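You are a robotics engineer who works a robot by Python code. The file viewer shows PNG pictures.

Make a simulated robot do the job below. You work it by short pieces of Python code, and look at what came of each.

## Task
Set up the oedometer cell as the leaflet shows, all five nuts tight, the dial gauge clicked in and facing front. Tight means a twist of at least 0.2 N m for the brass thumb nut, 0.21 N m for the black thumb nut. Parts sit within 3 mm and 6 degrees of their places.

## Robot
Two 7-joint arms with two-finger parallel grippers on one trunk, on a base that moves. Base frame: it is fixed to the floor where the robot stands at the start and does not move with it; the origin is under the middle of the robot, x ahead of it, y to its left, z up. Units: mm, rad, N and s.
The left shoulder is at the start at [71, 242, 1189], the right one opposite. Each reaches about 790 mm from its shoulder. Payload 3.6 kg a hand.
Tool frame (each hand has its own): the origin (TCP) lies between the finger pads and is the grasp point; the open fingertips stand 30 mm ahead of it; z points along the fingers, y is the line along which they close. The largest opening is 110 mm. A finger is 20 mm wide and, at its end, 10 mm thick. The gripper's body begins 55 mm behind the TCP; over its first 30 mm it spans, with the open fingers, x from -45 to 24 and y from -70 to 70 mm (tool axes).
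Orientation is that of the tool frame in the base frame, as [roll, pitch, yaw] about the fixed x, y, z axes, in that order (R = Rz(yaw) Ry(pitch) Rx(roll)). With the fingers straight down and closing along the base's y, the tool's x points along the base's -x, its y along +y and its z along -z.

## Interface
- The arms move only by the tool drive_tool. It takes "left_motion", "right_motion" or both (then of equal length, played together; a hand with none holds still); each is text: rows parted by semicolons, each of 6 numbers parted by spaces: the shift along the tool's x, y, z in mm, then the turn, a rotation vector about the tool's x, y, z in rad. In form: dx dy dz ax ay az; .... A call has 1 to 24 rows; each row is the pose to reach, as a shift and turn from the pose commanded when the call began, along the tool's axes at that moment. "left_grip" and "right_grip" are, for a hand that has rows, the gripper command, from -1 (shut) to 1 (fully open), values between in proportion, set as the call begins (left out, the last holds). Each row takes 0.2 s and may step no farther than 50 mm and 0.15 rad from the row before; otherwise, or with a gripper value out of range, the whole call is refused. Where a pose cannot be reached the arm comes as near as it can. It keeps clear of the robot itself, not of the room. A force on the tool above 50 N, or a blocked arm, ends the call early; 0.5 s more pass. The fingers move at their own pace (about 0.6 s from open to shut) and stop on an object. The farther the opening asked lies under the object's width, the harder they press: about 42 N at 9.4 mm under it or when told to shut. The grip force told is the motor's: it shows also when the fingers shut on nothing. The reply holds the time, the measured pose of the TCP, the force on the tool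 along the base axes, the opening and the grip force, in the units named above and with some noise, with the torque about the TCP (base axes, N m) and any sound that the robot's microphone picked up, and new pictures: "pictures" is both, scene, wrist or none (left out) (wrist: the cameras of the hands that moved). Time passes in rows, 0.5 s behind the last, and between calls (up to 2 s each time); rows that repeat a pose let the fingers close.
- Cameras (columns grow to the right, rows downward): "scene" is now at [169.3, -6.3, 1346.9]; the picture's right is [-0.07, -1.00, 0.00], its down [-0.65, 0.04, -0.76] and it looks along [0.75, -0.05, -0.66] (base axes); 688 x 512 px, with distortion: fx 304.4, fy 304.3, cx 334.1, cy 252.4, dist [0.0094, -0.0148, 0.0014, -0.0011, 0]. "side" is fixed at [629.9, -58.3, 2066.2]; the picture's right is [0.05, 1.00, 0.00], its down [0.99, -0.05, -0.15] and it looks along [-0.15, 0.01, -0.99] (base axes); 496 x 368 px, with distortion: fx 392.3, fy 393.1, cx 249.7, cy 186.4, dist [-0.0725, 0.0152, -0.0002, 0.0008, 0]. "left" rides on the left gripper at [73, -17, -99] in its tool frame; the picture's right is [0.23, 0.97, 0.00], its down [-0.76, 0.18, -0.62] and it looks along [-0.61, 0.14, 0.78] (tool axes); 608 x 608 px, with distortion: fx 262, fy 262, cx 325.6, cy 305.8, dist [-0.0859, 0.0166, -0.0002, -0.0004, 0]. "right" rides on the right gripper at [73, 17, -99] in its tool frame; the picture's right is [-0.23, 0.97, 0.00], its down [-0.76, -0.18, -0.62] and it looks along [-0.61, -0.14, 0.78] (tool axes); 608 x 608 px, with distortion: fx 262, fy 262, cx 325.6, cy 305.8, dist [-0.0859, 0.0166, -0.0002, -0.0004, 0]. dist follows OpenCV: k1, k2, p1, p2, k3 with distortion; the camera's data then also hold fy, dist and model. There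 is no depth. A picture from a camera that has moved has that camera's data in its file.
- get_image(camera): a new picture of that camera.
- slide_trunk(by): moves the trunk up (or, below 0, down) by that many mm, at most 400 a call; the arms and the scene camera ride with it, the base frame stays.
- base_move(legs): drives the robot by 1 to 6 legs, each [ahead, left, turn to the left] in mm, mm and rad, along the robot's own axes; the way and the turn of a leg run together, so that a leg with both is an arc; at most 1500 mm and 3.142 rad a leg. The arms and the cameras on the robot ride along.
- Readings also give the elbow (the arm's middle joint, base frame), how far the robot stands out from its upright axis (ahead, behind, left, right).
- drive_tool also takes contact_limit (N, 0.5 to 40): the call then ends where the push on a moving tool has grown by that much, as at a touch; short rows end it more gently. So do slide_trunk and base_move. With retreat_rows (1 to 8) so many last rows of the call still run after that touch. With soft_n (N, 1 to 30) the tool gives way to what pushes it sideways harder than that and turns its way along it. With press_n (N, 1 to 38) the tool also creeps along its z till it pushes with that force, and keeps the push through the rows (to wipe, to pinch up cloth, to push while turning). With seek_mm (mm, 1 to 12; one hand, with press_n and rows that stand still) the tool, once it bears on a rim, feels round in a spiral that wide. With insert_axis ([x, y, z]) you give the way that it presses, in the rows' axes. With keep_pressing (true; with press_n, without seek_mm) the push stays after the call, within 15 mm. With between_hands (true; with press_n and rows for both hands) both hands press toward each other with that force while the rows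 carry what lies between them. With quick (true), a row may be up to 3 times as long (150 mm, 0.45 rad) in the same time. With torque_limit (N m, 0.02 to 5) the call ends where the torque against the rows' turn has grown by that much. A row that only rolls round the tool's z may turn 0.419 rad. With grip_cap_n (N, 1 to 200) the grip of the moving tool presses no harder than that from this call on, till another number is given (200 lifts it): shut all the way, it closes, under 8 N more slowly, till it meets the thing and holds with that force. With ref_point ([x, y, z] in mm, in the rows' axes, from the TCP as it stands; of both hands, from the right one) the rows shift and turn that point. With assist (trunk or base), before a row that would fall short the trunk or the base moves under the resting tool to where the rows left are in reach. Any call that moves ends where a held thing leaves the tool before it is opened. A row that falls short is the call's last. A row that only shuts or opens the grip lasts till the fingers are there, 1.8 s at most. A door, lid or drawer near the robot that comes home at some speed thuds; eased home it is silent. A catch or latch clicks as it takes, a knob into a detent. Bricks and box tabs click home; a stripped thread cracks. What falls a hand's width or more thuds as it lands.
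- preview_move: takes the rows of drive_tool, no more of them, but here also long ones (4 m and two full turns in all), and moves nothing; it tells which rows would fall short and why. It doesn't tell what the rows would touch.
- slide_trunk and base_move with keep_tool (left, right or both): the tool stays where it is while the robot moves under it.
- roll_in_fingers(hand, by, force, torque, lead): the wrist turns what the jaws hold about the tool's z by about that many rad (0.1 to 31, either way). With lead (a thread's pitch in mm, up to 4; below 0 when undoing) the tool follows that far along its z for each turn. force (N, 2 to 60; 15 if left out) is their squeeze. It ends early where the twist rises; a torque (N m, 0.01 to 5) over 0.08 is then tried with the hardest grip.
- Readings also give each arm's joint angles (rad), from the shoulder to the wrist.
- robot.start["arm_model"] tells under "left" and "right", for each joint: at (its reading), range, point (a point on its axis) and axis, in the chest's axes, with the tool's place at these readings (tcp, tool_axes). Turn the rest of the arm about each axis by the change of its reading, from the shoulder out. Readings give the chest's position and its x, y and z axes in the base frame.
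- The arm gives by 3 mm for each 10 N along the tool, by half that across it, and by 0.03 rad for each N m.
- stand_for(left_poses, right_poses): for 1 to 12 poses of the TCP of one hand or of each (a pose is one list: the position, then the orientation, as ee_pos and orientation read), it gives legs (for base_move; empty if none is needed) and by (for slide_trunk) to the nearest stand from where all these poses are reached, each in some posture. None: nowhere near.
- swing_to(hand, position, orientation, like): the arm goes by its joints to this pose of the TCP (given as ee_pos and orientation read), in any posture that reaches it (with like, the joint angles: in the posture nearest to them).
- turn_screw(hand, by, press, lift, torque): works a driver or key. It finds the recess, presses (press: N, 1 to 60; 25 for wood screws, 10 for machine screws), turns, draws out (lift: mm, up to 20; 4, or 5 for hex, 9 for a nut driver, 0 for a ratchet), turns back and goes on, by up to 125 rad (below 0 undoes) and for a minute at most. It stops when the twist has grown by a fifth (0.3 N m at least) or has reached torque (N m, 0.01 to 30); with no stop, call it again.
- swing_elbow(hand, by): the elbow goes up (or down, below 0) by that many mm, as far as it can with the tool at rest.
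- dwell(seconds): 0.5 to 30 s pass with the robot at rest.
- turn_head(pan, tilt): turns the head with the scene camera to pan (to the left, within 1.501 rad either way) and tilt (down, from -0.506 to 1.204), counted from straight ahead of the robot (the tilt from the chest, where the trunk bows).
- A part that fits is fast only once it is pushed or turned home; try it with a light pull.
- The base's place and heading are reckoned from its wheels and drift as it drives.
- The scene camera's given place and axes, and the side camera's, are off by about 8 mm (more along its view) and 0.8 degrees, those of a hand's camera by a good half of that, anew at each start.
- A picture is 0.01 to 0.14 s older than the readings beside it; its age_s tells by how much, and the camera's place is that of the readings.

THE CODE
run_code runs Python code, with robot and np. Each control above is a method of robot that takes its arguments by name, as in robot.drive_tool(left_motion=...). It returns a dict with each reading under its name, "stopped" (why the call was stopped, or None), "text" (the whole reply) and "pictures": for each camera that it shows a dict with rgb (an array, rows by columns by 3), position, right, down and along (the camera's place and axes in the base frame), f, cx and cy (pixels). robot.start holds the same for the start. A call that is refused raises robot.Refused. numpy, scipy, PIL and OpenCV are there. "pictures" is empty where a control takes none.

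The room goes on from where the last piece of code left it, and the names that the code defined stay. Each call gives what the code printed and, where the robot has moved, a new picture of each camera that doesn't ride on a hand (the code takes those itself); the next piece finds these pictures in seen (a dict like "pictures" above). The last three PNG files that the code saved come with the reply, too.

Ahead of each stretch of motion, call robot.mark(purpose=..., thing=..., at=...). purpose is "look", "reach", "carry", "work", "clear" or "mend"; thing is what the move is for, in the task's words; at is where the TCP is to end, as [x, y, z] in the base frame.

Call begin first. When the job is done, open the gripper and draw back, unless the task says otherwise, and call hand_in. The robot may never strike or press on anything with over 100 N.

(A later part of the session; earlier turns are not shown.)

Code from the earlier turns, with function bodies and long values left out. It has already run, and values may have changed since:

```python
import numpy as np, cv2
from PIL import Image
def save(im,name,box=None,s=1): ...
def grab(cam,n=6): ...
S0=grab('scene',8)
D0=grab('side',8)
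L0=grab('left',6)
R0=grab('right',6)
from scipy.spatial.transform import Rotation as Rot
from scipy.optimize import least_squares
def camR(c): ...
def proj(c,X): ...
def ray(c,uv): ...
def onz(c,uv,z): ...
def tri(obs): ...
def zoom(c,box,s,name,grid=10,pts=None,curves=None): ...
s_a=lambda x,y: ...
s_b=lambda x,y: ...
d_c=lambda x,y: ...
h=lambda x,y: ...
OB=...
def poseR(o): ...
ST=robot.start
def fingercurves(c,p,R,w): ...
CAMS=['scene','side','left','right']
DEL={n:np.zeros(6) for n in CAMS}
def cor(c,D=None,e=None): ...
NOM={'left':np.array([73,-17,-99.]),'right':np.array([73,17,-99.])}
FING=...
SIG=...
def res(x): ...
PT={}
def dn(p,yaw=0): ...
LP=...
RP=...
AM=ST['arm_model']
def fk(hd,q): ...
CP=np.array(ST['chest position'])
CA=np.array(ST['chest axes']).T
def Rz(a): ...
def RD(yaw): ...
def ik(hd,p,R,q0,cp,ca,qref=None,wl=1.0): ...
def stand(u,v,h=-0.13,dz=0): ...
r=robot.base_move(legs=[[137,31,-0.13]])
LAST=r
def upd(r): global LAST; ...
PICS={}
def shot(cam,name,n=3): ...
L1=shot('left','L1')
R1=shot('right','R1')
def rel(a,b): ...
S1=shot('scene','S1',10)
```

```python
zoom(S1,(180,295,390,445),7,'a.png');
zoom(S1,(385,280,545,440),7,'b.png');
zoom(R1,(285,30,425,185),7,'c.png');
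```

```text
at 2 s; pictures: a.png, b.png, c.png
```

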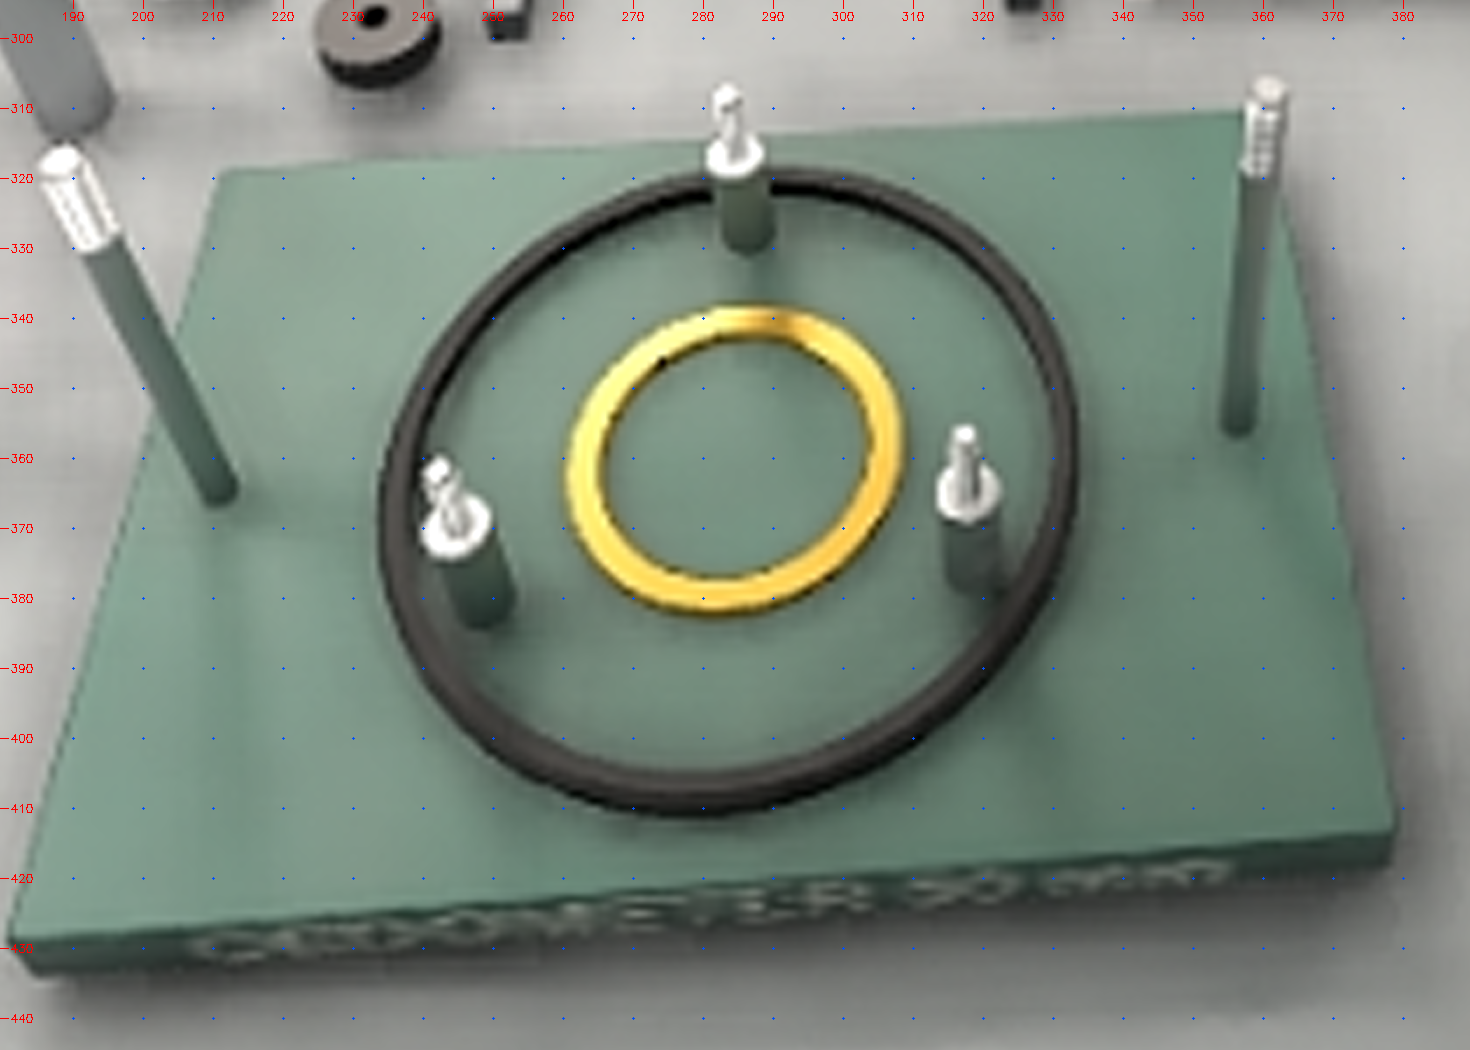

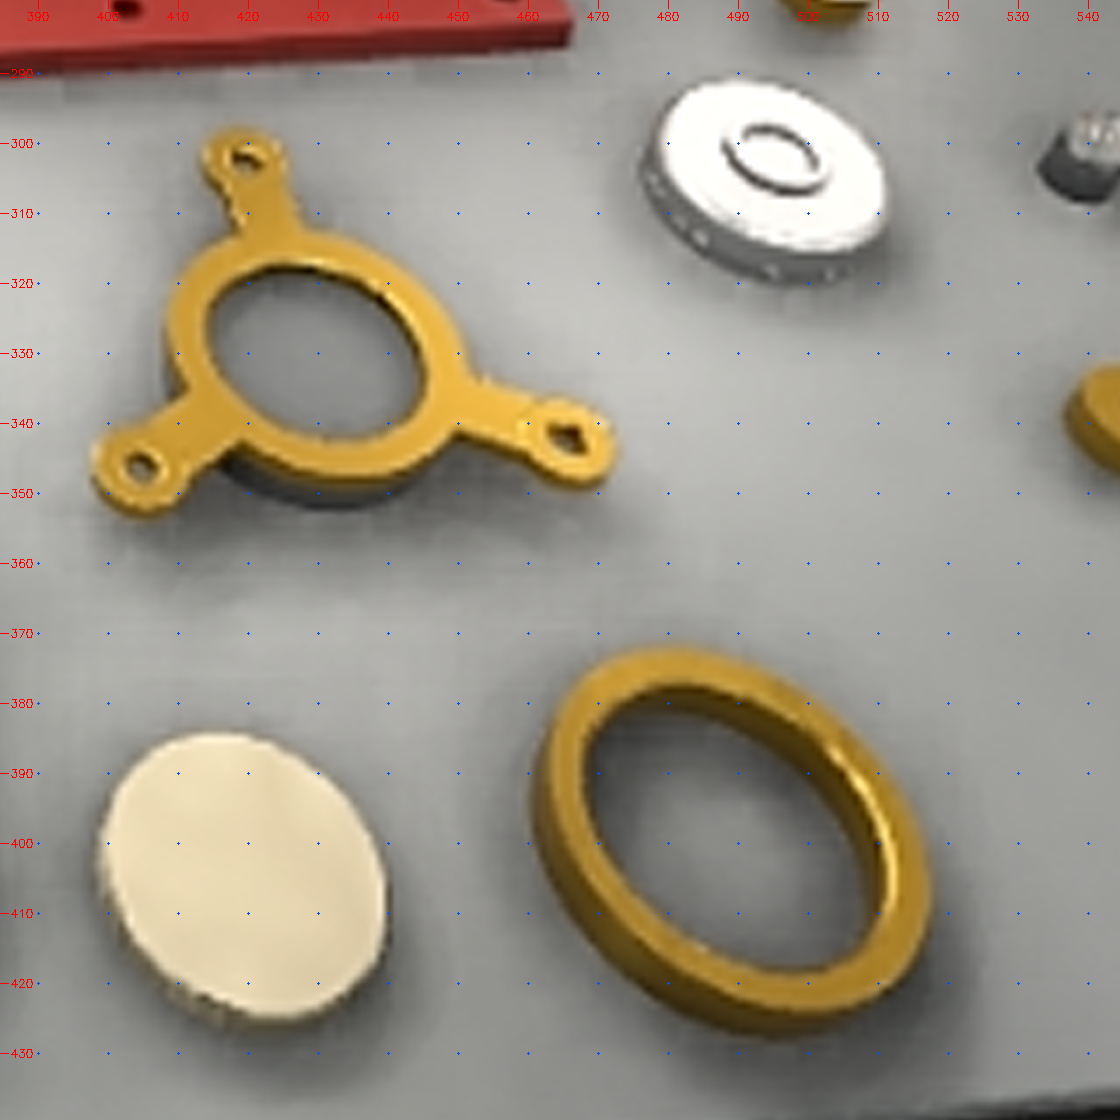

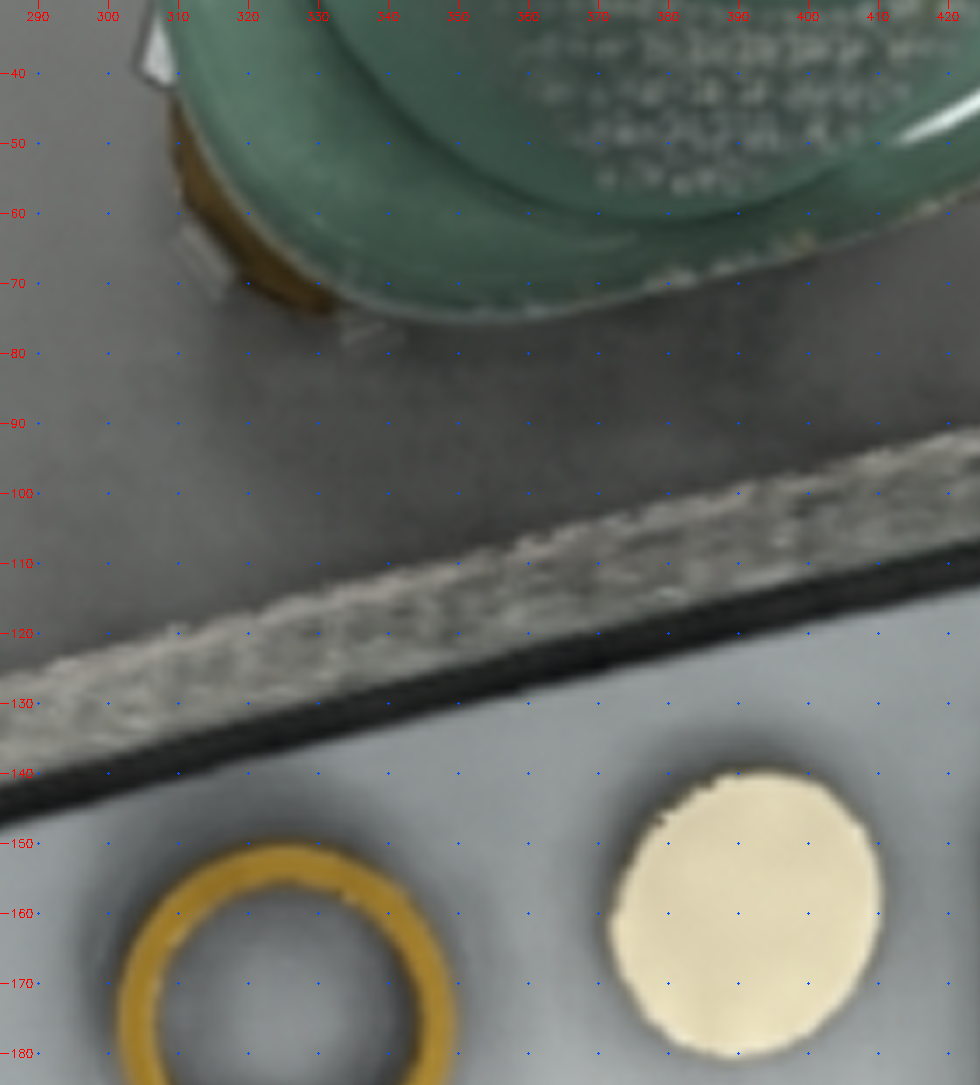

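```python
import scipy.sparse as sp, scipy.sparse.linalg as spl
from scipy.ndimage import map_coordinates, gaussian_filter1d
PV={}; PP={}   # values, priors
def par(n,v,s,reset=False):
    if n not in PV or reset: PV[n]=float(v); PP[n]=(float(v),float(s))
    return n
for n in CAMS:
    for i in range(6): par(f'm_{n}{i}',0,SIG[n][i]*(1.3 if n=='side' else 1)); PV[f'm_{n}{i}']=DEL[n][i]
par('ox',0,3);par('oy',0,3);par('oa',0,.006)
def addpic(c,old=False):
    c['old']=old; c['M']=camR(c); c['f32']=c['rgb'].astype(np.float32)
    for i in range(6): par(f"e_{c['name']}{i}_",0,(0.6 if i<3 else 0.0015))
    PICS[c['name']]=c
def campose(c,V,tool=False):
    d=np.array([V[f"m_{c['cam']}{i}"] for i in range(6)])
    if tool:
        M=NOMR[c['cam']]; p=NOM[c['cam']]
    else:
        d=d+np.array([V[f"e_{c['name']}{i}_"] for i in range(6)]); M=c['M']; p=c['position']
    p=p+d[:3]@M; M=cv2.Rodrigues(d[3:])[0].T@M
    if c['old'] and not tool:
        a=V['oa']; Z=np.array([[np.cos(a),-np.sin(a),0],[np.sin(a),np.cos(a),0],[0,0,1]])
        p=Z@p+[V['ox'],V['oy'],0]; M=M@Z.T
    return p,M
def cc(c,tool=False):
    p,M=campose(c,PV,tool); o=dict(c); o['position']=p; o['right'],o['down'],o['along']=M; return o
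def pj(c,p,M,X):
    q=(X-p)@M.T; zz=np.maximum(q[:,2],1e-3); x=q[:,0]/zz; y=q[:,1]/zz
    k1,k2,p1,p2,k3=c['dist']; r2=x*x+y*y; f=1+k1*r2+k2*r2**2
    return np.c_[c['f']*(x*f+2*p1*x*y+p2*(r2+2*x*x))+c['cx'],c['fy']*(y*f+p1*(r2+2*y*y)+2*p2*x*y)+c['cy']]
def _n(a):
    u,s,vt=np.linalg.svd(np.array(a)); return u@vt
NOMR={'left':_n([[.2274,.9738,0],[-.7614,.1778,-.6234],[-.6071,.1418,.7819]]),'right':_n([[-.2274,.9738,0],[-.7614,-.1778,-.6234],[-.6071,-.1418,.7819]])}
class Track(dict):
    def __init__(s,V): s.V=V; s.used=set()
    def __getitem__(s,k): s.used.add(k); return s.V[k]
def ev(V,a): return V[a] if isinstance(a,str) else (a(V) if callable(a) else a)
FE={}
def circ(name,xy,z,r,vis='all',n=48,tool=False,sig=0.35):
    def f(V,t,cp=None):
        x,y=xy(V); R=ev(V,r)
        return np.c_[x+R*np.cos(t),y+R*np.sin(t),np.full(len(t),ev(V,z))]
    def ts(V,cp):
        t=np.arange(n)*2*np.pi/n; X=f(V,t); d=cp[:2]-X[:,:2]; s=(d[:,0]*np.cos(t)+d[:,1]*np.sin(t))/np.abs(cp[2]-X[:,2])
        return t if vis=='all' else (t[s>0.12] if vis=='near' else (t[s<-0.12] if vis=='far' else t[s<0.0] if vis=='far0' else t[s>0.0]))
    FE[name]=dict(f=f,ts=ts,tool=tool,sig=sig)
def line(name,ab,n=14,tool=False,sig=0.35):
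    def f(V,t,cp=None):
        a,b=ab(V,cp); a=np.array(a,float); b=np.array(b,float); return a+np.outer(t,b-a)
    FE[name]=dict(f=f,ts=lambda V,cp:np.linspace(0.04,0.96,n),tool=tool,sig=sig)
def sil(name,xy,z0,z1,r,n=8,tool=False,sig=0.35):
    for s in (1,-1):
        def ab(V,cp,s=s):
            c0=np.array(xy(V)); R=ev(V,r); d=cp[:2]-c0; D=np.linalg.norm(d); a=np.arctan2(d[1],d[0])+s*np.arccos(min(R/D,1))
            q=c0+R*np.array([np.cos(a),np.sin(a)]); return [*q,ev(V,z0)],[*q,ev(V,z1)]
        line(name+('+' if s>0 else '-'),ab,n,tool,sig)
def body(n,x,y,s=10):
    par(n+'_x',x,s); par(n+'_y',y,s); return lambda V:(V[n+'_x'],V[n+'_y'])
def loc(n,a,b):
    def f(V):
        t=V[n+'_a']; u=ev(V,a); v=ev(V,b); return (V[n+'_x']+u*np.cos(t)-v*np.sin(t),V[n+'_y']+u*np.sin(t)+v*np.cos(t))
    return f
def pol(n,r,ang): return loc(n,lambda V:ev(V,r)*np.cos(ang),lambda V:ev(V,r)*np.sin(ang))
def raybox(o,X,lo,hi):
    d=X-o; 
    with np.errstate(all='ignore'):
        t1=(np.array(lo)-o)/d; t2=(np.array(hi)-o)/d
    tn=np.minimum(t1,t2).max(1); tf=np.maximum(t1,t2).min(1)
    return (tn<tf)&(tf>0)&(tn<0.995)
def occl(c,cp,X,tool=False,mg=2.0):
    oc=np.zeros(len(X),bool)
    for hd,(tp,tR,w) in c.get('hands',{}).items():
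        if tool:
            if hd!=c['cam']: continue
            o=cp; Y=X
        else: o=(cp-tp)@tR; Y=(X-tp)@tR
        bx=[([-47,-75,-140],[26,75,-52])]
        for s in (1,-1):
            for th,z0,z1 in ((10,0,30),(16,-56,6)):
                ys=sorted([s*(w/2-mg),s*(w/2+th+mg)]); bx.append(([-10-mg,ys[0],z0],[10+mg,ys[1],z1+mg]))
        if hd!=c['cam']: bx+=[([45,-45,-135],[100,45,-80]),([-55,-55,-260],[55,55,-130])]
        for lo,hi in bx: oc|=raybox(o,Y,lo,hi)
        if not tool and c.get('held') and hd in c['held']:
            for lo,hi in c['held'][hd]: oc|=raybox(o,Y,lo,hi)
    if not tool:
        for xy,z0,z1,R in OCC+c.get('occ',[]):
            c0=np.array(xy(PV)); z0=ev(PV,z0); z1=ev(PV,z1); R=ev(PV,R)
            d=X-cp; own=np.linalg.norm(X[:,:2]-c0,axis=1)<R+1.5
            ta=np.clip((z1+1-cp[2])/d[:,2],0,1); tb=np.clip((z0-cp[2])/d[:,2],0,1)
            t=np.clip(((c0-cp[:2])*d[:,:2]).sum(1)/(d[:,:2]**2).sum(1),ta,tb)
            oc|=(np.linalg.norm(cp[:2]+d[:,:2]*t[:,None]-c0,axis=1)<R+mg)&(ta<0.999)&~own
    return oc
OCC=[]; MEAS={}
def measure(c,names,rng=3.0,thr=6,noocc=False):
    for nm in names:
        F=FE[nm]; p,M=campose(c,PV,F['tool']); t=F['ts'](PV,p)
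        MEAS.pop((c['name'],nm),None)
        if len(t)==0: continue
        X=F['f'](PV,t,p); u=pj(c,p,M,X); u2=pj(c,p,M,F['f'](PV,t+1e-3,p)); T=u2-u; T/=np.linalg.norm(T,axis=1,keepdims=True)+1e-12
        N=np.c_[T[:,1],-T[:,0]]; H,W=c['rgb'].shape[:2]
        q=(X-p)@M.T
        ok=(u[:,0]>5)&(u[:,0]<W-6)&(u[:,1]>5)&(u[:,1]<H-6)&(q[:,2]>20)&(np.hypot(q[:,0],q[:,1])<1.9*q[:,2])
        if not (noocc or F.get('noocc')): ok&=~occl(c,p,X,F['tool'])
        if ok.sum()<3: continue
        t,u,T,N=t[ok],u[ok],T[ok],N[ok]
        s=np.arange(-rng-2,rng+2.01,0.25)
        pr=0
        for k in (-0.8,0,0.8):
            G=u[:,None,:]+s[None,:,None]*N[:,None,:]+k*T[:,None,:]
            pr=pr+np.stack([map_coordinates(c['f32'][...,ch],[G[...,1],G[...,0]],order=1,mode='nearest') for ch in range(3)],-1)/3
        g=gaussian_filter1d(pr,2.2,axis=1,order=1)*4
        if 'col' in F: g=np.abs(g@np.array(F['col']))
        else: g=np.sqrt((g**2).mean(-1)+2*((g-g.mean(-1,keepdims=True))**2).mean(-1))
        pk=np.zeros_like(g,bool); pk[:,1:-1]=(g[:,1:-1]>=g[:,2:])&(g[:,1:-1]>g[:,:-2]); pk&=np.abs(s)[None]<=rng
        sc=g*pk*np.exp(-0.5*(s/(rng*0.6))**2)[None]; i=np.clip(sc.argmax(1),1,len(s)-2); k=np.arange(len(i))
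        a,b,d=g[k,i-1],g[k,i],g[k,i+1]; off=s[i]+0.25*0.5*(a-d)/np.minimum(a-2*b+d,-1e-9)
        ok=(sc[k,i]>0)&(b>thr)
        if ok.sum()<3: continue
        ln=np.linalg.norm(np.diff(u,axis=0),axis=1); sp_=np.median(ln)
        w=np.sqrt(min(1,sp_/3.0))*np.sqrt(np.clip(b[ok]/25,0.15,1))
        MEAS[(c['name'],nm)]=dict(t=t[ok],u=(u+N*off[:,None])[ok],N=N[ok],w=w/F['sig'])
PTS=[]  # (pic, fn(V)->3d, uv, sig, tool)
def blocks(pics=None):
    B=[]
    for (pn,nm),m in MEAS.items():
        if pics and pn not in pics: continue
        def f(V,c=PICS[pn],F=FE[nm],m=m):
            p,M=campose(c,V,F['tool']); return ((pj(c,p,M,F['f'](V,m['t'],p))-m['u'])*m['N']).sum(1)*m['w']
        B.append(f)
    for pn,fn,uv,sg,tool in PTS:
        if pics and pn not in pics: continue
        def f(V,c=PICS[pn],fn=fn,uv=uv,sg=sg,tool=tool):
            p,M=campose(c,V,tool); return (pj(c,p,M,np.array([fn(V)],float))[0]-uv)/sg
        B.append(f)
    return B+EXTRA
EXTRA=[]; SD={}
def solve(it=3,pics=None,free=None):
    B=blocks(pics); use=[]
    for f in B:
        T=Track(PV); f(T); use.append([k for k in T.used if (free is None or free(k))])
    names=sorted(set().union(*use)); ix={k:i for i,k in enumerate(names)}; n=len(names)
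    for _ in range(it):
        H=np.zeros((n,n)); g=np.zeros(n); tot=0; cnt=0
        for f,us in zip(B,use):
            if not us: continue
            r0=np.atleast_1d(f(PV)); J=np.zeros((len(r0),len(us)))
            for j,k in enumerate(us):
                hh=PP[k][1]*1e-4; v=PV[k]; PV[k]=v+hh; J[:,j]=(f(PV)-r0)/hh; PV[k]=v
            w=1/(1+(r0/1.5)**2) if f not in EXTRA else np.ones(len(r0)); I=[ix[k] for k in us]
            H[np.ix_(I,I)]+=J.T@(J*w[:,None]); g[I]+=J.T@(w*r0); tot+=(w*r0**2).sum(); cnt+=len(r0)
        for k,i in ix.items():
            H[i,i]+=1/PP[k][1]**2; g[i]+=(PV[k]-PP[k][0])/PP[k][1]**2
        dx=np.linalg.solve(H,-g)
        for k,i in ix.items(): PV[k]+=dx[i]
    C=np.linalg.inv(H)
    for k,i in ix.items(): SD[k]=np.sqrt(C[i,i])
    return round(np.sqrt(tot/cnt),3),cnt
def show(pre): print('  '.join(f"{k}={PV[k]:.{4 if PP[k][1]<0.3 else 2}f}({SD.get(k,-1):.2g})" for k in PV if any(k.startswith(p) for p in pre.split())))
def overlay(c,box,s,name,names=None,dots=True):
    I=zoom(c,box,s,None,grid=0); x0,y0=box[:2]; T=lambda p:(np.array(p,float)-[x0,y0]+0.5)*s-0.5
    for nm in (names or [k[1] for k in MEAS if k[0]==c['name']]):
        F=FE[nm]; p,M=campose(c,PV,F['tool']); t=F['ts'](PV,p)
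        if len(t):
            for u in T(pj(c,p,M,F['f'](PV,t,p))):
                if np.abs(u).max()<5000: cv2.circle(I,tuple(np.round(u).astype(int)),2,(255,0,255),-1)
        m=MEAS.get((c['name'],nm))
        if m and dots:
            for u in T(m['u']): cv2.circle(I,tuple(np.round(u).astype(int)),1,(0,255,255),-1)
    if name: Image.fromarray(I).save(name)
    return I
def hands(r): return {hd:(np.array(r[hd+'_ee_pos']),poseR(r[hd+'_orientation']),r[hd+'_grip_width']) for hd in ('left','right')}
for c in (S0,D0,L0,R0): c['hands']=hands(ST); addpic(c,True)
for c in (S1,L1,R1): c['hands']=hands(LAST); addpic(c)
# model
par('mat',896.5,5)
CE=body('cell',555,14); par('cell_a',-0.131,0.03)
par('pl_z',912,5);par('pl_hx',90,5);par('pl_hy',130,5)
par('yr_z',915,5);par('yr_ri',28.5,3);par('yr_ro',36,3)
par('br_z',918,5);par('br_ri',72,3);par('br_ro',77,3)
par('st_R',59,3);par('st_zs',947,5);par('st_zt',966,5);par('st_rs',6.5,1.5);par('st_r',3,0.5)
par('rod_R',110,3);par('rod_z',1028,5);par('rod_r',4,0.5)
circ('yr_i',CE,'yr_z','yr_ri',vis='near0');circ('yr_o',CE,'yr_z','yr_ro',vis='far0')
circ('yr_ib',CE,'pl_z','yr_ri',vis='far');circ('yr_ob',CE,'pl_z','yr_ro',vis='near')
circ('br_i',CE,'br_z','br_ri',vis='near0',n=72);circ('br_o',CE,'br_z','br_ro',vis='far0',n=72)
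circ('br_ib',CE,'pl_z','br_ri',vis='far',n=72);circ('br_ob',CE,'pl_z','br_ro',vis='near',n=72)
STUD={'F':pol('cell','st_R',0),'L':pol('cell','st_R',2*np.pi/3),'R':pol('cell','st_R',-2*np.pi/3)}
ROD={'L':pol('cell','rod_R',np.pi/2),'R':pol('cell','rod_R',-np.pi/2)}
for k,f in STUD.items():
    circ('sts'+k,f,'st_zs','st_rs',n=20,sig=0.6); OCC+= [(f,'pl_z','st_zs','st_rs'),(f,'st_zs','st_zt','st_r')]
for k,f in ROD.items():
    sil('rod'+k,f,lambda V:V['pl_z']+5,lambda V:V['rod_z']-25,'rod_r',n=14); OCC.append((f,'pl_z','rod_z','rod_r'))
cor4=[(1,1),(1,-1),(-1,-1),(-1,1)]
def pc(s): return loc('cell',lambda V:s[0]*V['pl_hx'],lambda V:s[1]*V['pl_hy'])
for i in range(4): line(f'pl{i}',lambda V,cp,i=i:([*pc(cor4[i])(V),V['pl_z']],[*pc(cor4[(i+1)%4])(V),V['pl_z']]),n=20,sig=0.5)
CELLF=['yr_i','yr_o','yr_ib','yr_ob','br_i','br_o','br_ib','br_ob','stsF','stsL','stsR','rodL+','rodL-','rodR+','rodR-','pl0','pl1','pl2','pl3']
overlay(S1,(180,295,390,445),7,'a.png',CELLF);
overlay(L1,(140,70,380,240),6,'b.png',CELLF);
```

```text
at 2 s; pictures: a.png, b.png
```

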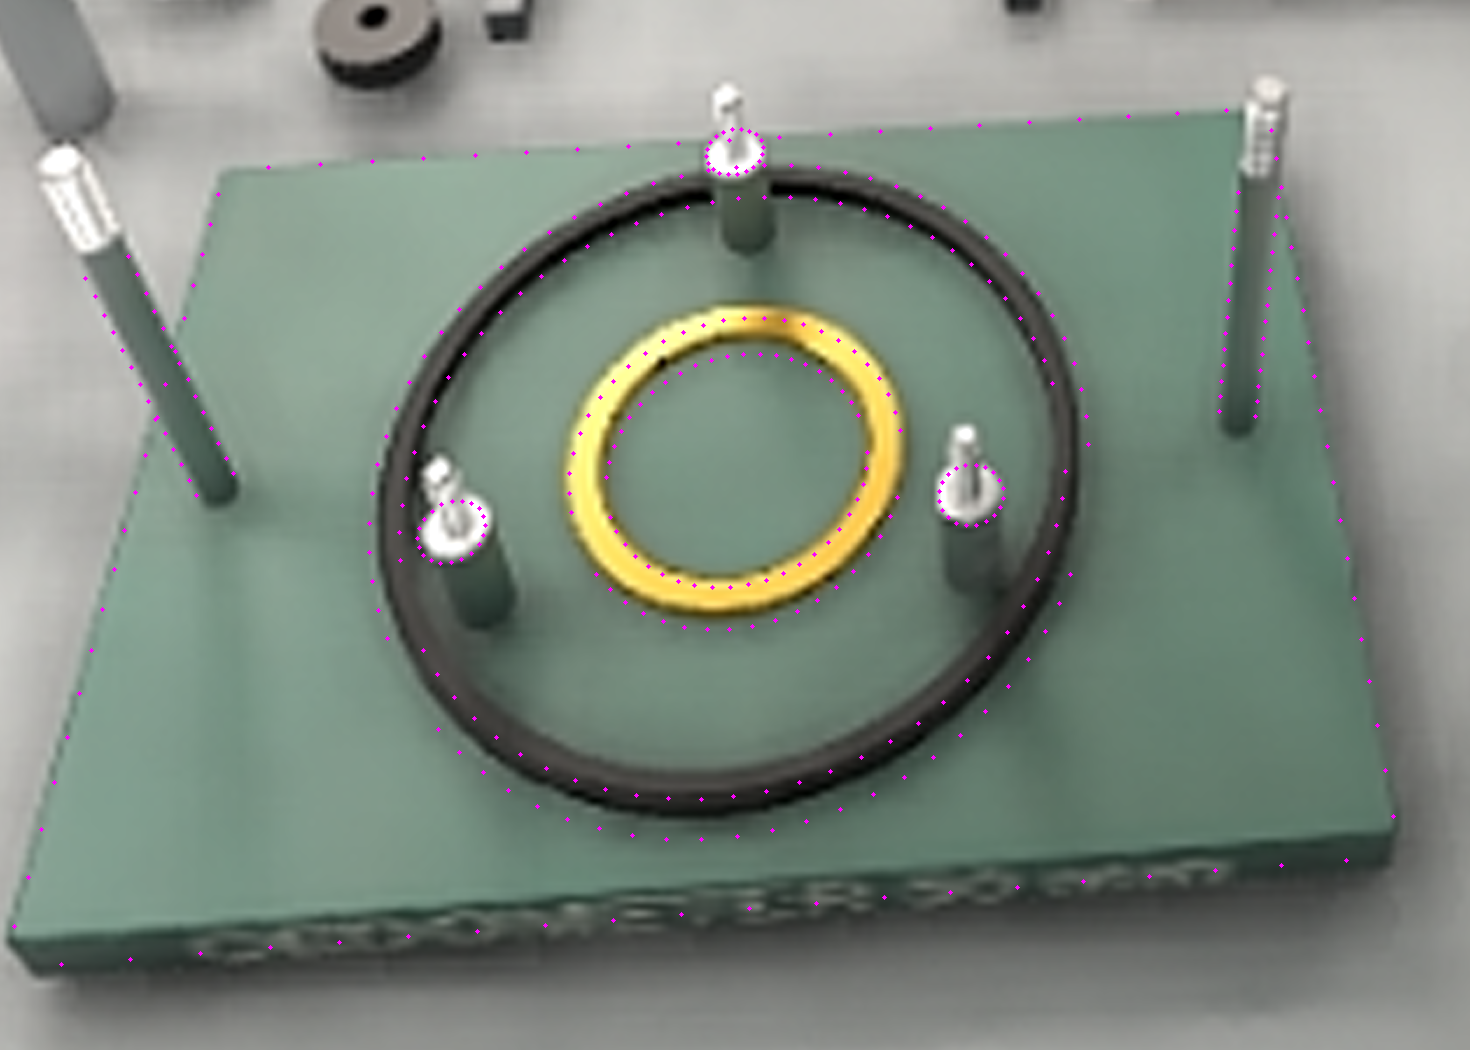

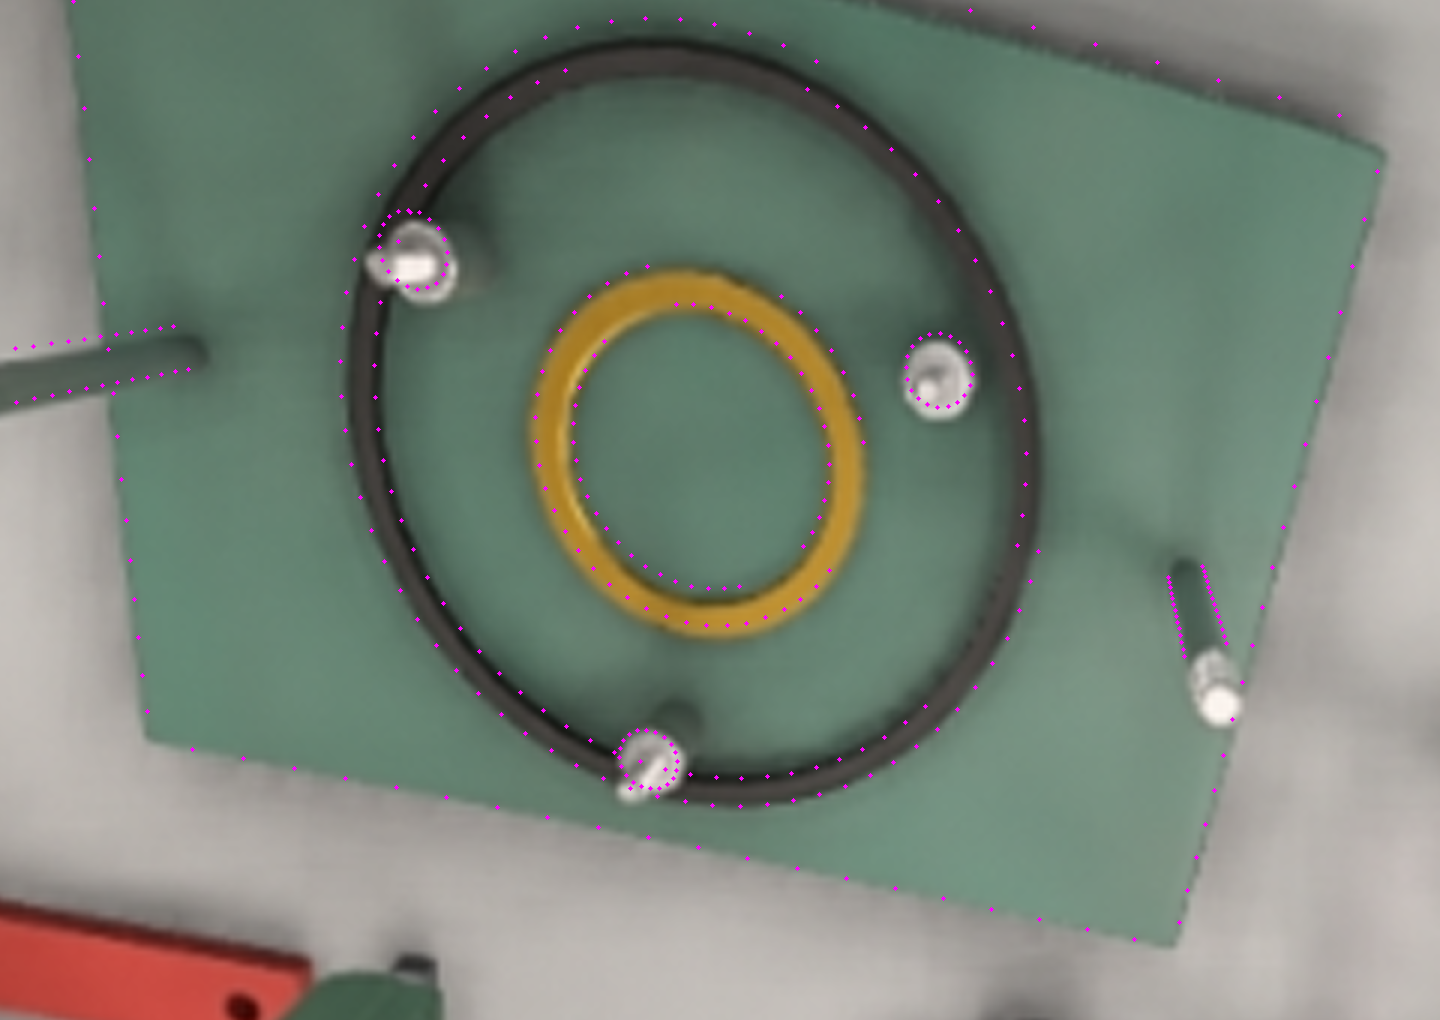

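```python
def zp(box,s): return lambda x,y:np.array([box[0]+(x+.5)/s-.5,box[1]+(y+.5)/s-.5])
def P3(xy,z): return lambda V:[*xy(V),ev(V,z)]
def addpt(pn,fn,uv,sg=0.7,tool=False): PTS.append((pn,fn,np.array(uv,float),sg,tool))
za=zp((180,295),7); zb=zp((140,70),6)
for fn,uv in ((P3(pc((-1,1)),'pl_z'),(10,938)),(P3(pc((-1,-1)),'pl_z'),(1395,828)),(P3(pc((1,1)),'pl_z'),(222,173)),(P3(STUD['F'],'st_zt'),(727,97)),(P3(STUD['L'],'st_zt'),(437,470)),(P3(STUD['R'],'st_zt'),(965,434)),(P3(ROD['L'],'rod_z'),(62,160)),(P3(ROD['R'],'rod_z'),(1268,90))): addpt('S1',fn,za(*uv))
for fn,uv in ((P3(pc((-1,1)),'pl_z'),(1387,152)),(P3(pc((1,1)),'pl_z'),(1176,947)),(P3(pc((1,-1)),'pl_z'),(146,739)),(P3(STUD['F'],'st_zt'),(629,792)),(P3(STUD['L'],'st_zt'),(929,388)),(P3(STUD['R'],'st_zt'),(376,263)),(P3(ROD['L'],'rod_z'),(1220,705))): addpt('L1',fn,zb(*uv))
BD={}
for k in ('cream','dark','clay','w1','w2','t1','t2','k1','k2','b1','b2','b3','cap','ball'): BD[k]=body(k,*PT[k][:2])
BD['gr']=body('gr',*onz(cor(S1),(491,398),908)[0][:2])
BD['gl']=body('gl',702,369)
body('beam',686.1,-230.4); par('beam_a',-0.122,.05); par('beam_z',907,4); par('beam_hx',14,3); par('beam_hy',125,4)
BD['sp']=body('sp',564.6,-228.8); par('sp_a',-0.13,.05); par('sp_z',913.7,4); par('sp_ri',25.5,3); par('sp_ro',34,3); par('sp_re',10,2)
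for n,v in (('cream_z',904.5),('dark_z',905),('clay_z',915),('w_z',907.5),('t_z',974.5),('k_z',910.5),('b_z',910.5),('cap_z',910),('cap_z2',913),('ball_z',910),('gr_z',908),('gl_z',945)): par(n,v,4)
for n,v in (('cream_r',28),('dark_r',24.7),('clay_r',27.5),('clay_ri',25),('w_r',12),('t_r',9),('t_ri',4.5),('k_r',15),('b_r',13),('cap_r',28),('gr_ro',36),('gr_ri',28.5),('gl_r',80)): par(n,v,3)
ptmap={'cream':P3(BD['cream'],'cream_z'),'dark':P3(BD['dark'],'dark_z'),'clay':P3(BD['clay'],'clay_z'),'cap':P3(BD['cap'],'cap_z2'),'ball':P3(BD['ball'],'ball_z'),
 'beamL':P3(pol('beam','rod_R',np.pi/2),'beam_z'),'beamM':P3(loc('beam',0,0),'beam_z'),'beamR':P3(pol('beam','rod_R',-np.pi/2),'beam_z'),
 'spF':P3(pol('sp','st_R',0),'sp_z'),'spL':P3(pol('sp','st_R',2*np.pi/3),'sp_z'),'spR':P3(pol('sp','st_R',-2*np.pi/3),'sp_z'),
 'rodL':P3(ROD['L'],'rod_z'),'rodR':P3(ROD['R'],'rod_z'),'stF':P3(STUD['F'],'st_zt'),'stL':P3(STUD['L'],'st_zt'),'stR':P3(STUD['R'],'st_zt'),'ring':P3(CE,'yr_z')}
for k in ('w1','w2','t1','t2','k1','k2','b1','b2','b3'): ptmap[k]=P3(BD[k],k[0]+'_z')
for k,fn in ptmap.items():
    for c,uv in OB[k]: addpt(c['name'],fn,uv,0.8)
z1=zp((0,100),2.4); z2=zp((0,80),2.2)
for k,uv in dict(clay=(1142,120),w1=(1262,144),w2=(1339,173),k1=(750,365),k2=(815,424),t1=(874,419),t2=(963,438),beamL=(433,332),beamM=(272,303),beamR=(110,274),spF=(220,210),spL=(270,62),spR=(71,20)).items(): addpt('L1',ptmap[k],z1(*uv),0.8)
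for k,uv in dict(cream=(940,145),dark=(504,256),b1=(622,353),b2=(548,371),b3=(685,504),beamR=(793,485),beamM=(922,461),spF=(896,405),spL=(955,282),spR=(809,313),k1=(1333,364),k2=(1388,393),rodR=(1153,313),cap=(717,431)).items(): addpt('R1',ptmap[k],z1(*uv),0.9)
for k,uv in dict(t1=(390,440),t2=(308,444),k1=(514,478),k2=(455,449),beamL=(766,448),beamM=(886,441),beamR=(1005,435),b3=(1108,429),b1=(1206,568),b2=(1280,563),spF=(924,489),spL=(890,586),spR=(1025,577),cap=(1091,488),clay=(138,749)).items(): addpt('S1',ptmap[k],z2(*uv),0.8)
par('f_hx',10,.4);par('f_dy',0,.4);par('f_z',30,.5)
for c,s,uv in FING: addpt(c['name'],lambda V,s=s:[s[0]*V['f_hx'],s[1]*(55+V['f_dy']),V['f_z']],uv,0.7,True)
print(solve(4)); show('m_ o cell pl_ st_ rod_ yr_')
LOOSE={}
def disc(k,z,r,n=32,bottom=None):
    circ(k+'_t',BD[k],z,r,n=n); LOOSE[k]=[k+'_t']
    if bottom: circ(k+'_b',BD[k],bottom,r,vis='near',n=n,sig=0.7); LOOSE[k].append(k+'_b')
disc('cream','cream_z','cream_r',48); disc('dark','dark_z','dark_r',48,'mat'); disc('clay','clay_z','clay_ri',48); disc('gr','gr_z','gr_ro',48,'mat')
circ('gr_i',BD['gr'],'gr_z','gr_ri'); LOOSE['gr'].append('gr_i')
for k in ('w1','w2'): disc(k,'w_z','w_r',20)
for k in ('t1','t2'): disc(k,'t_z','t_r',16); sil(k+'s',BD[k],902,965,'t_r'); LOOSE[k]+=[k+'s+',k+'s-']
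for k in ('k1','k2'): disc(k,'k_z','k_r',24)
for k in ('b1','b2','b3'): disc(k,'b_z','b_r',24,'mat')
disc('cap','cap_z','cap_r',40)
circ('sp_i',BD['sp'],'sp_z','sp_ri',n=40); LOOSE['sp']=['sp_i']
def bc(s): return loc('beam',lambda V:s[0]*V['beam_hx'],lambda V:s[1]*V['beam_hy'])
for i in range(4): line(f'beam{i}',lambda V,cp,i=i:([*bc(cor4[i])(V),V['beam_z']],[*bc(cor4[(i+1)%4])(V),V['beam_z']]),n=20 if i%2==0 else 4,sig=0.5)
LOOSE['beam']=[f'beam{i}' for i in range(4)]
def allf(): return CELLF+sum(LOOSE.values(),[])
for rng in (2.5,2,1.5):
    for c in (S0,D0,L0,R0,S1,L1,R1): measure(c,allf(),rng)
    print(solve(2))
show('m_ o');show('cell pl_ st_ rod_ yr_ br_ mat f_'); show('cream dark clay gr_ w t k b1 b2 b3 b_ cap ball sp_ beam')
overlay(S1,(0,260,345,460),4.3,'a.png');
overlay(S1,(335,260,650,450),4.6,'b.png');
overlay(L1,(0,70,608,330),2.5,'c.png');
```

```text
(np.float64(0.309), 298)
m_scene0=-0.70(1.4)  m_scene1=2.91(1.7)  m_scene2=-0.71(1.2)  m_scene3=0.0063(0.0034)  m_scene4=0.0043(0.0026)  m_scene5=-0.0031(0.0022)  m_side0=0.31(4)  m_side1=0.07(4.5)  m_side2=0.49(3.1)  m_side3=-0.0073(0.0043)  m_side4=0.0022(0.0037)  m_side5=-0.0024(0.0033)  m_left0=3.18(0.45)  m_left1=-3.26(0.55)  m_left2=4.73(0.96)  m_left3=-0.0012(0.0028)  m_left4=0.0108(0.0024)  m_left5=0.0042(0.002)  m_right0=-0.03(0.47)  m_right1=-2.04(0.61)  m_right2=-1.57(1)  m_right3=-0.0018(0.0029)  m_right4=0.0031(0.0025)  m_right5=-0.0075(0.0021)  ox=0.39(0.84)  oy=0.81(1.2)  oa=-0.0010(0.0017)  cell_x=558.05(0.92)  cell_y=15.10(0.73)  cell_a=-0.1291(0.0029)  pl_z=913.69(1.6)  pl_hx=87.28(0.47)  pl_hy=130.07(0.62)  yr_z=916.42(1.9)  yr_ri=28.50(-1)  yr_ro=36.00(-1)  st_R=58.60(0.26)  st_zs=947.00(-1)  st_zt=966.37(1.2)  st_rs=6.50(-1)  st_r=3.00(-1)  rod_R=110.34(0.39)  rod_z=1029.52(1.1)  rod_r=4.00(-1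)
(np.float64(0.718), 6094)
(np.float64(0.617), 6063)
(np.float64(0.568), 5978)
m_scene0=-1.33(0.7)  m_scene1=1.86(0.71)  m_scene2=0.47(0.95)  m_scene3=0.0066(0.0013)  m_scene4=0.0035(0.0016)  m_scene5=-0.0054(0.0015)  m_side0=3.93(2)  m_side1=-0.19(3.1)  m_side2=0.65(1.8)  m_side3=-0.0091(0.003)  m_side4=-0.0006(0.0021)  m_side5=-0.0059(0.0022)  m_left0=2.86(0.31)  m_left1=-3.23(0.41)  m_left2=5.41(0.81)  m_left3=-0.0006(0.0013)  m_left4=0.0130(0.0014)  m_left5=0.0017(0.0015)  m_right0=-0.37(0.31)  m_right1=-2.99(0.42)  m_right2=-1.22(0.86)  m_right3=-0.0064(0.0014)  m_right4=0.0053(0.0015)  m_right5=-0.0095(0.0015)  ox=-0.32(0.57)  oy=0.52(0.68)  oa=-0.0026(0.0011)
mat=899.19(0.88)  cell_x=558.81(0.65)  cell_y=15.17(0.49)  cell_a=-0.1272(0.0017)  pl_z=916.25(0.81)  pl_hx=87.44(0.16)  pl_hy=129.93(0.22)  yr_z=919.61(0.81)  yr_ri=29.85(0.074)  yr_ro=35.49(0.08)  br_z=918.49(0.81)  br_ri=72.11(0.13)  br_ro=75.69(0.13)  st_R=58.24(0.14)  st_zs=946.04(0.82)  st_zt=966.87(0.97)  st_rs=6.56(0.094)  st_r=3.00(-1)  rod_R=110.18(0.19)  rod_z=1029.57(0.93)  rod_r=3.76(0.035)  f_hx=9.82(0.19)  f_dy=-0.03(0.3)  f_z=30.02(0.47)
cream_x=460.17(0.65)  cream_y=-164.47(0.5)  dark_x=421.80(0.9)  dark_y=-457.53(0.84)  clay_x=529.87(0.86)  clay_y=309.18(0.81)  w1_x=531.28(0.96)  w1_y=392.81(0.95)  w2_x=538.88(1)  w2_y=452.22(1.1)  t1_x=706.11(0.84)  t1_y=178.21(0.71)  t2_x=713.72(0.9)  t2_y=237.90(0.79)  k1_x=708.29(0.8)  k1_y=99.16(0.65)  k2_x=752.98(0.89)  k2_y=150.77(0.73)  b1_x=514.06(0.86)  b1_y=-414.61(0.77)  b2_x=506.53(0.93)  b2_y=-474.63(0.87)  b3_x=661.10(0.98)  b3_y=-434.41(0.86)  cap_x=599.77(0.85)  cap_y=-374.80(0.73)  ball_x=587.64(2)  ball_y=-464.97(1.9)  gr_x=441.74(0.72)  gr_y=-267.46(0.58)  beam_x=689.46(0.8)  beam_y=-229.51(0.66)  beam_a=-0.1286(0.002)  beam_z=906.92(0.86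)  beam_hx=14.07(0.088)  beam_hy=126.63(0.3)  sp_x=568.05(0.71)  sp_y=-228.82(0.55)  sp_a=-0.1286(0.0058)  sp_z=912.55(0.82)  sp_ri=25.69(0.063)  sp_ro=34.00(-1)  sp_re=10.00(-1)  cream_z=904.93(0.82)  dark_z=909.01(0.89)  clay_z=917.13(0.88)  w_z=907.68(0.92)  t_z=975.45(0.82)  k_z=911.44(0.87)  b_z=911.13(0.87)  cap_z=909.29(0.86)  cap_z2=913.53(1.4)  ball_z=909.93(2.4)  gr_z=907.62(0.84)  cream_r=27.74(0.056)  dark_r=24.87(0.083)  clay_r=27.50(-1)  clay_ri=24.65(0.066)  w_r=12.31(0.069)  t_r=9.91(0.05)  t_ri=4.50(-1)  k_r=15.82(0.072)  b_r=12.11(0.065)  cap_r=28.46(0.09)  gr_ro=34.99(0.088)  gr_ri=29.57(0.088)
at 2 s; pictures: a.png, b.png, c.png
```

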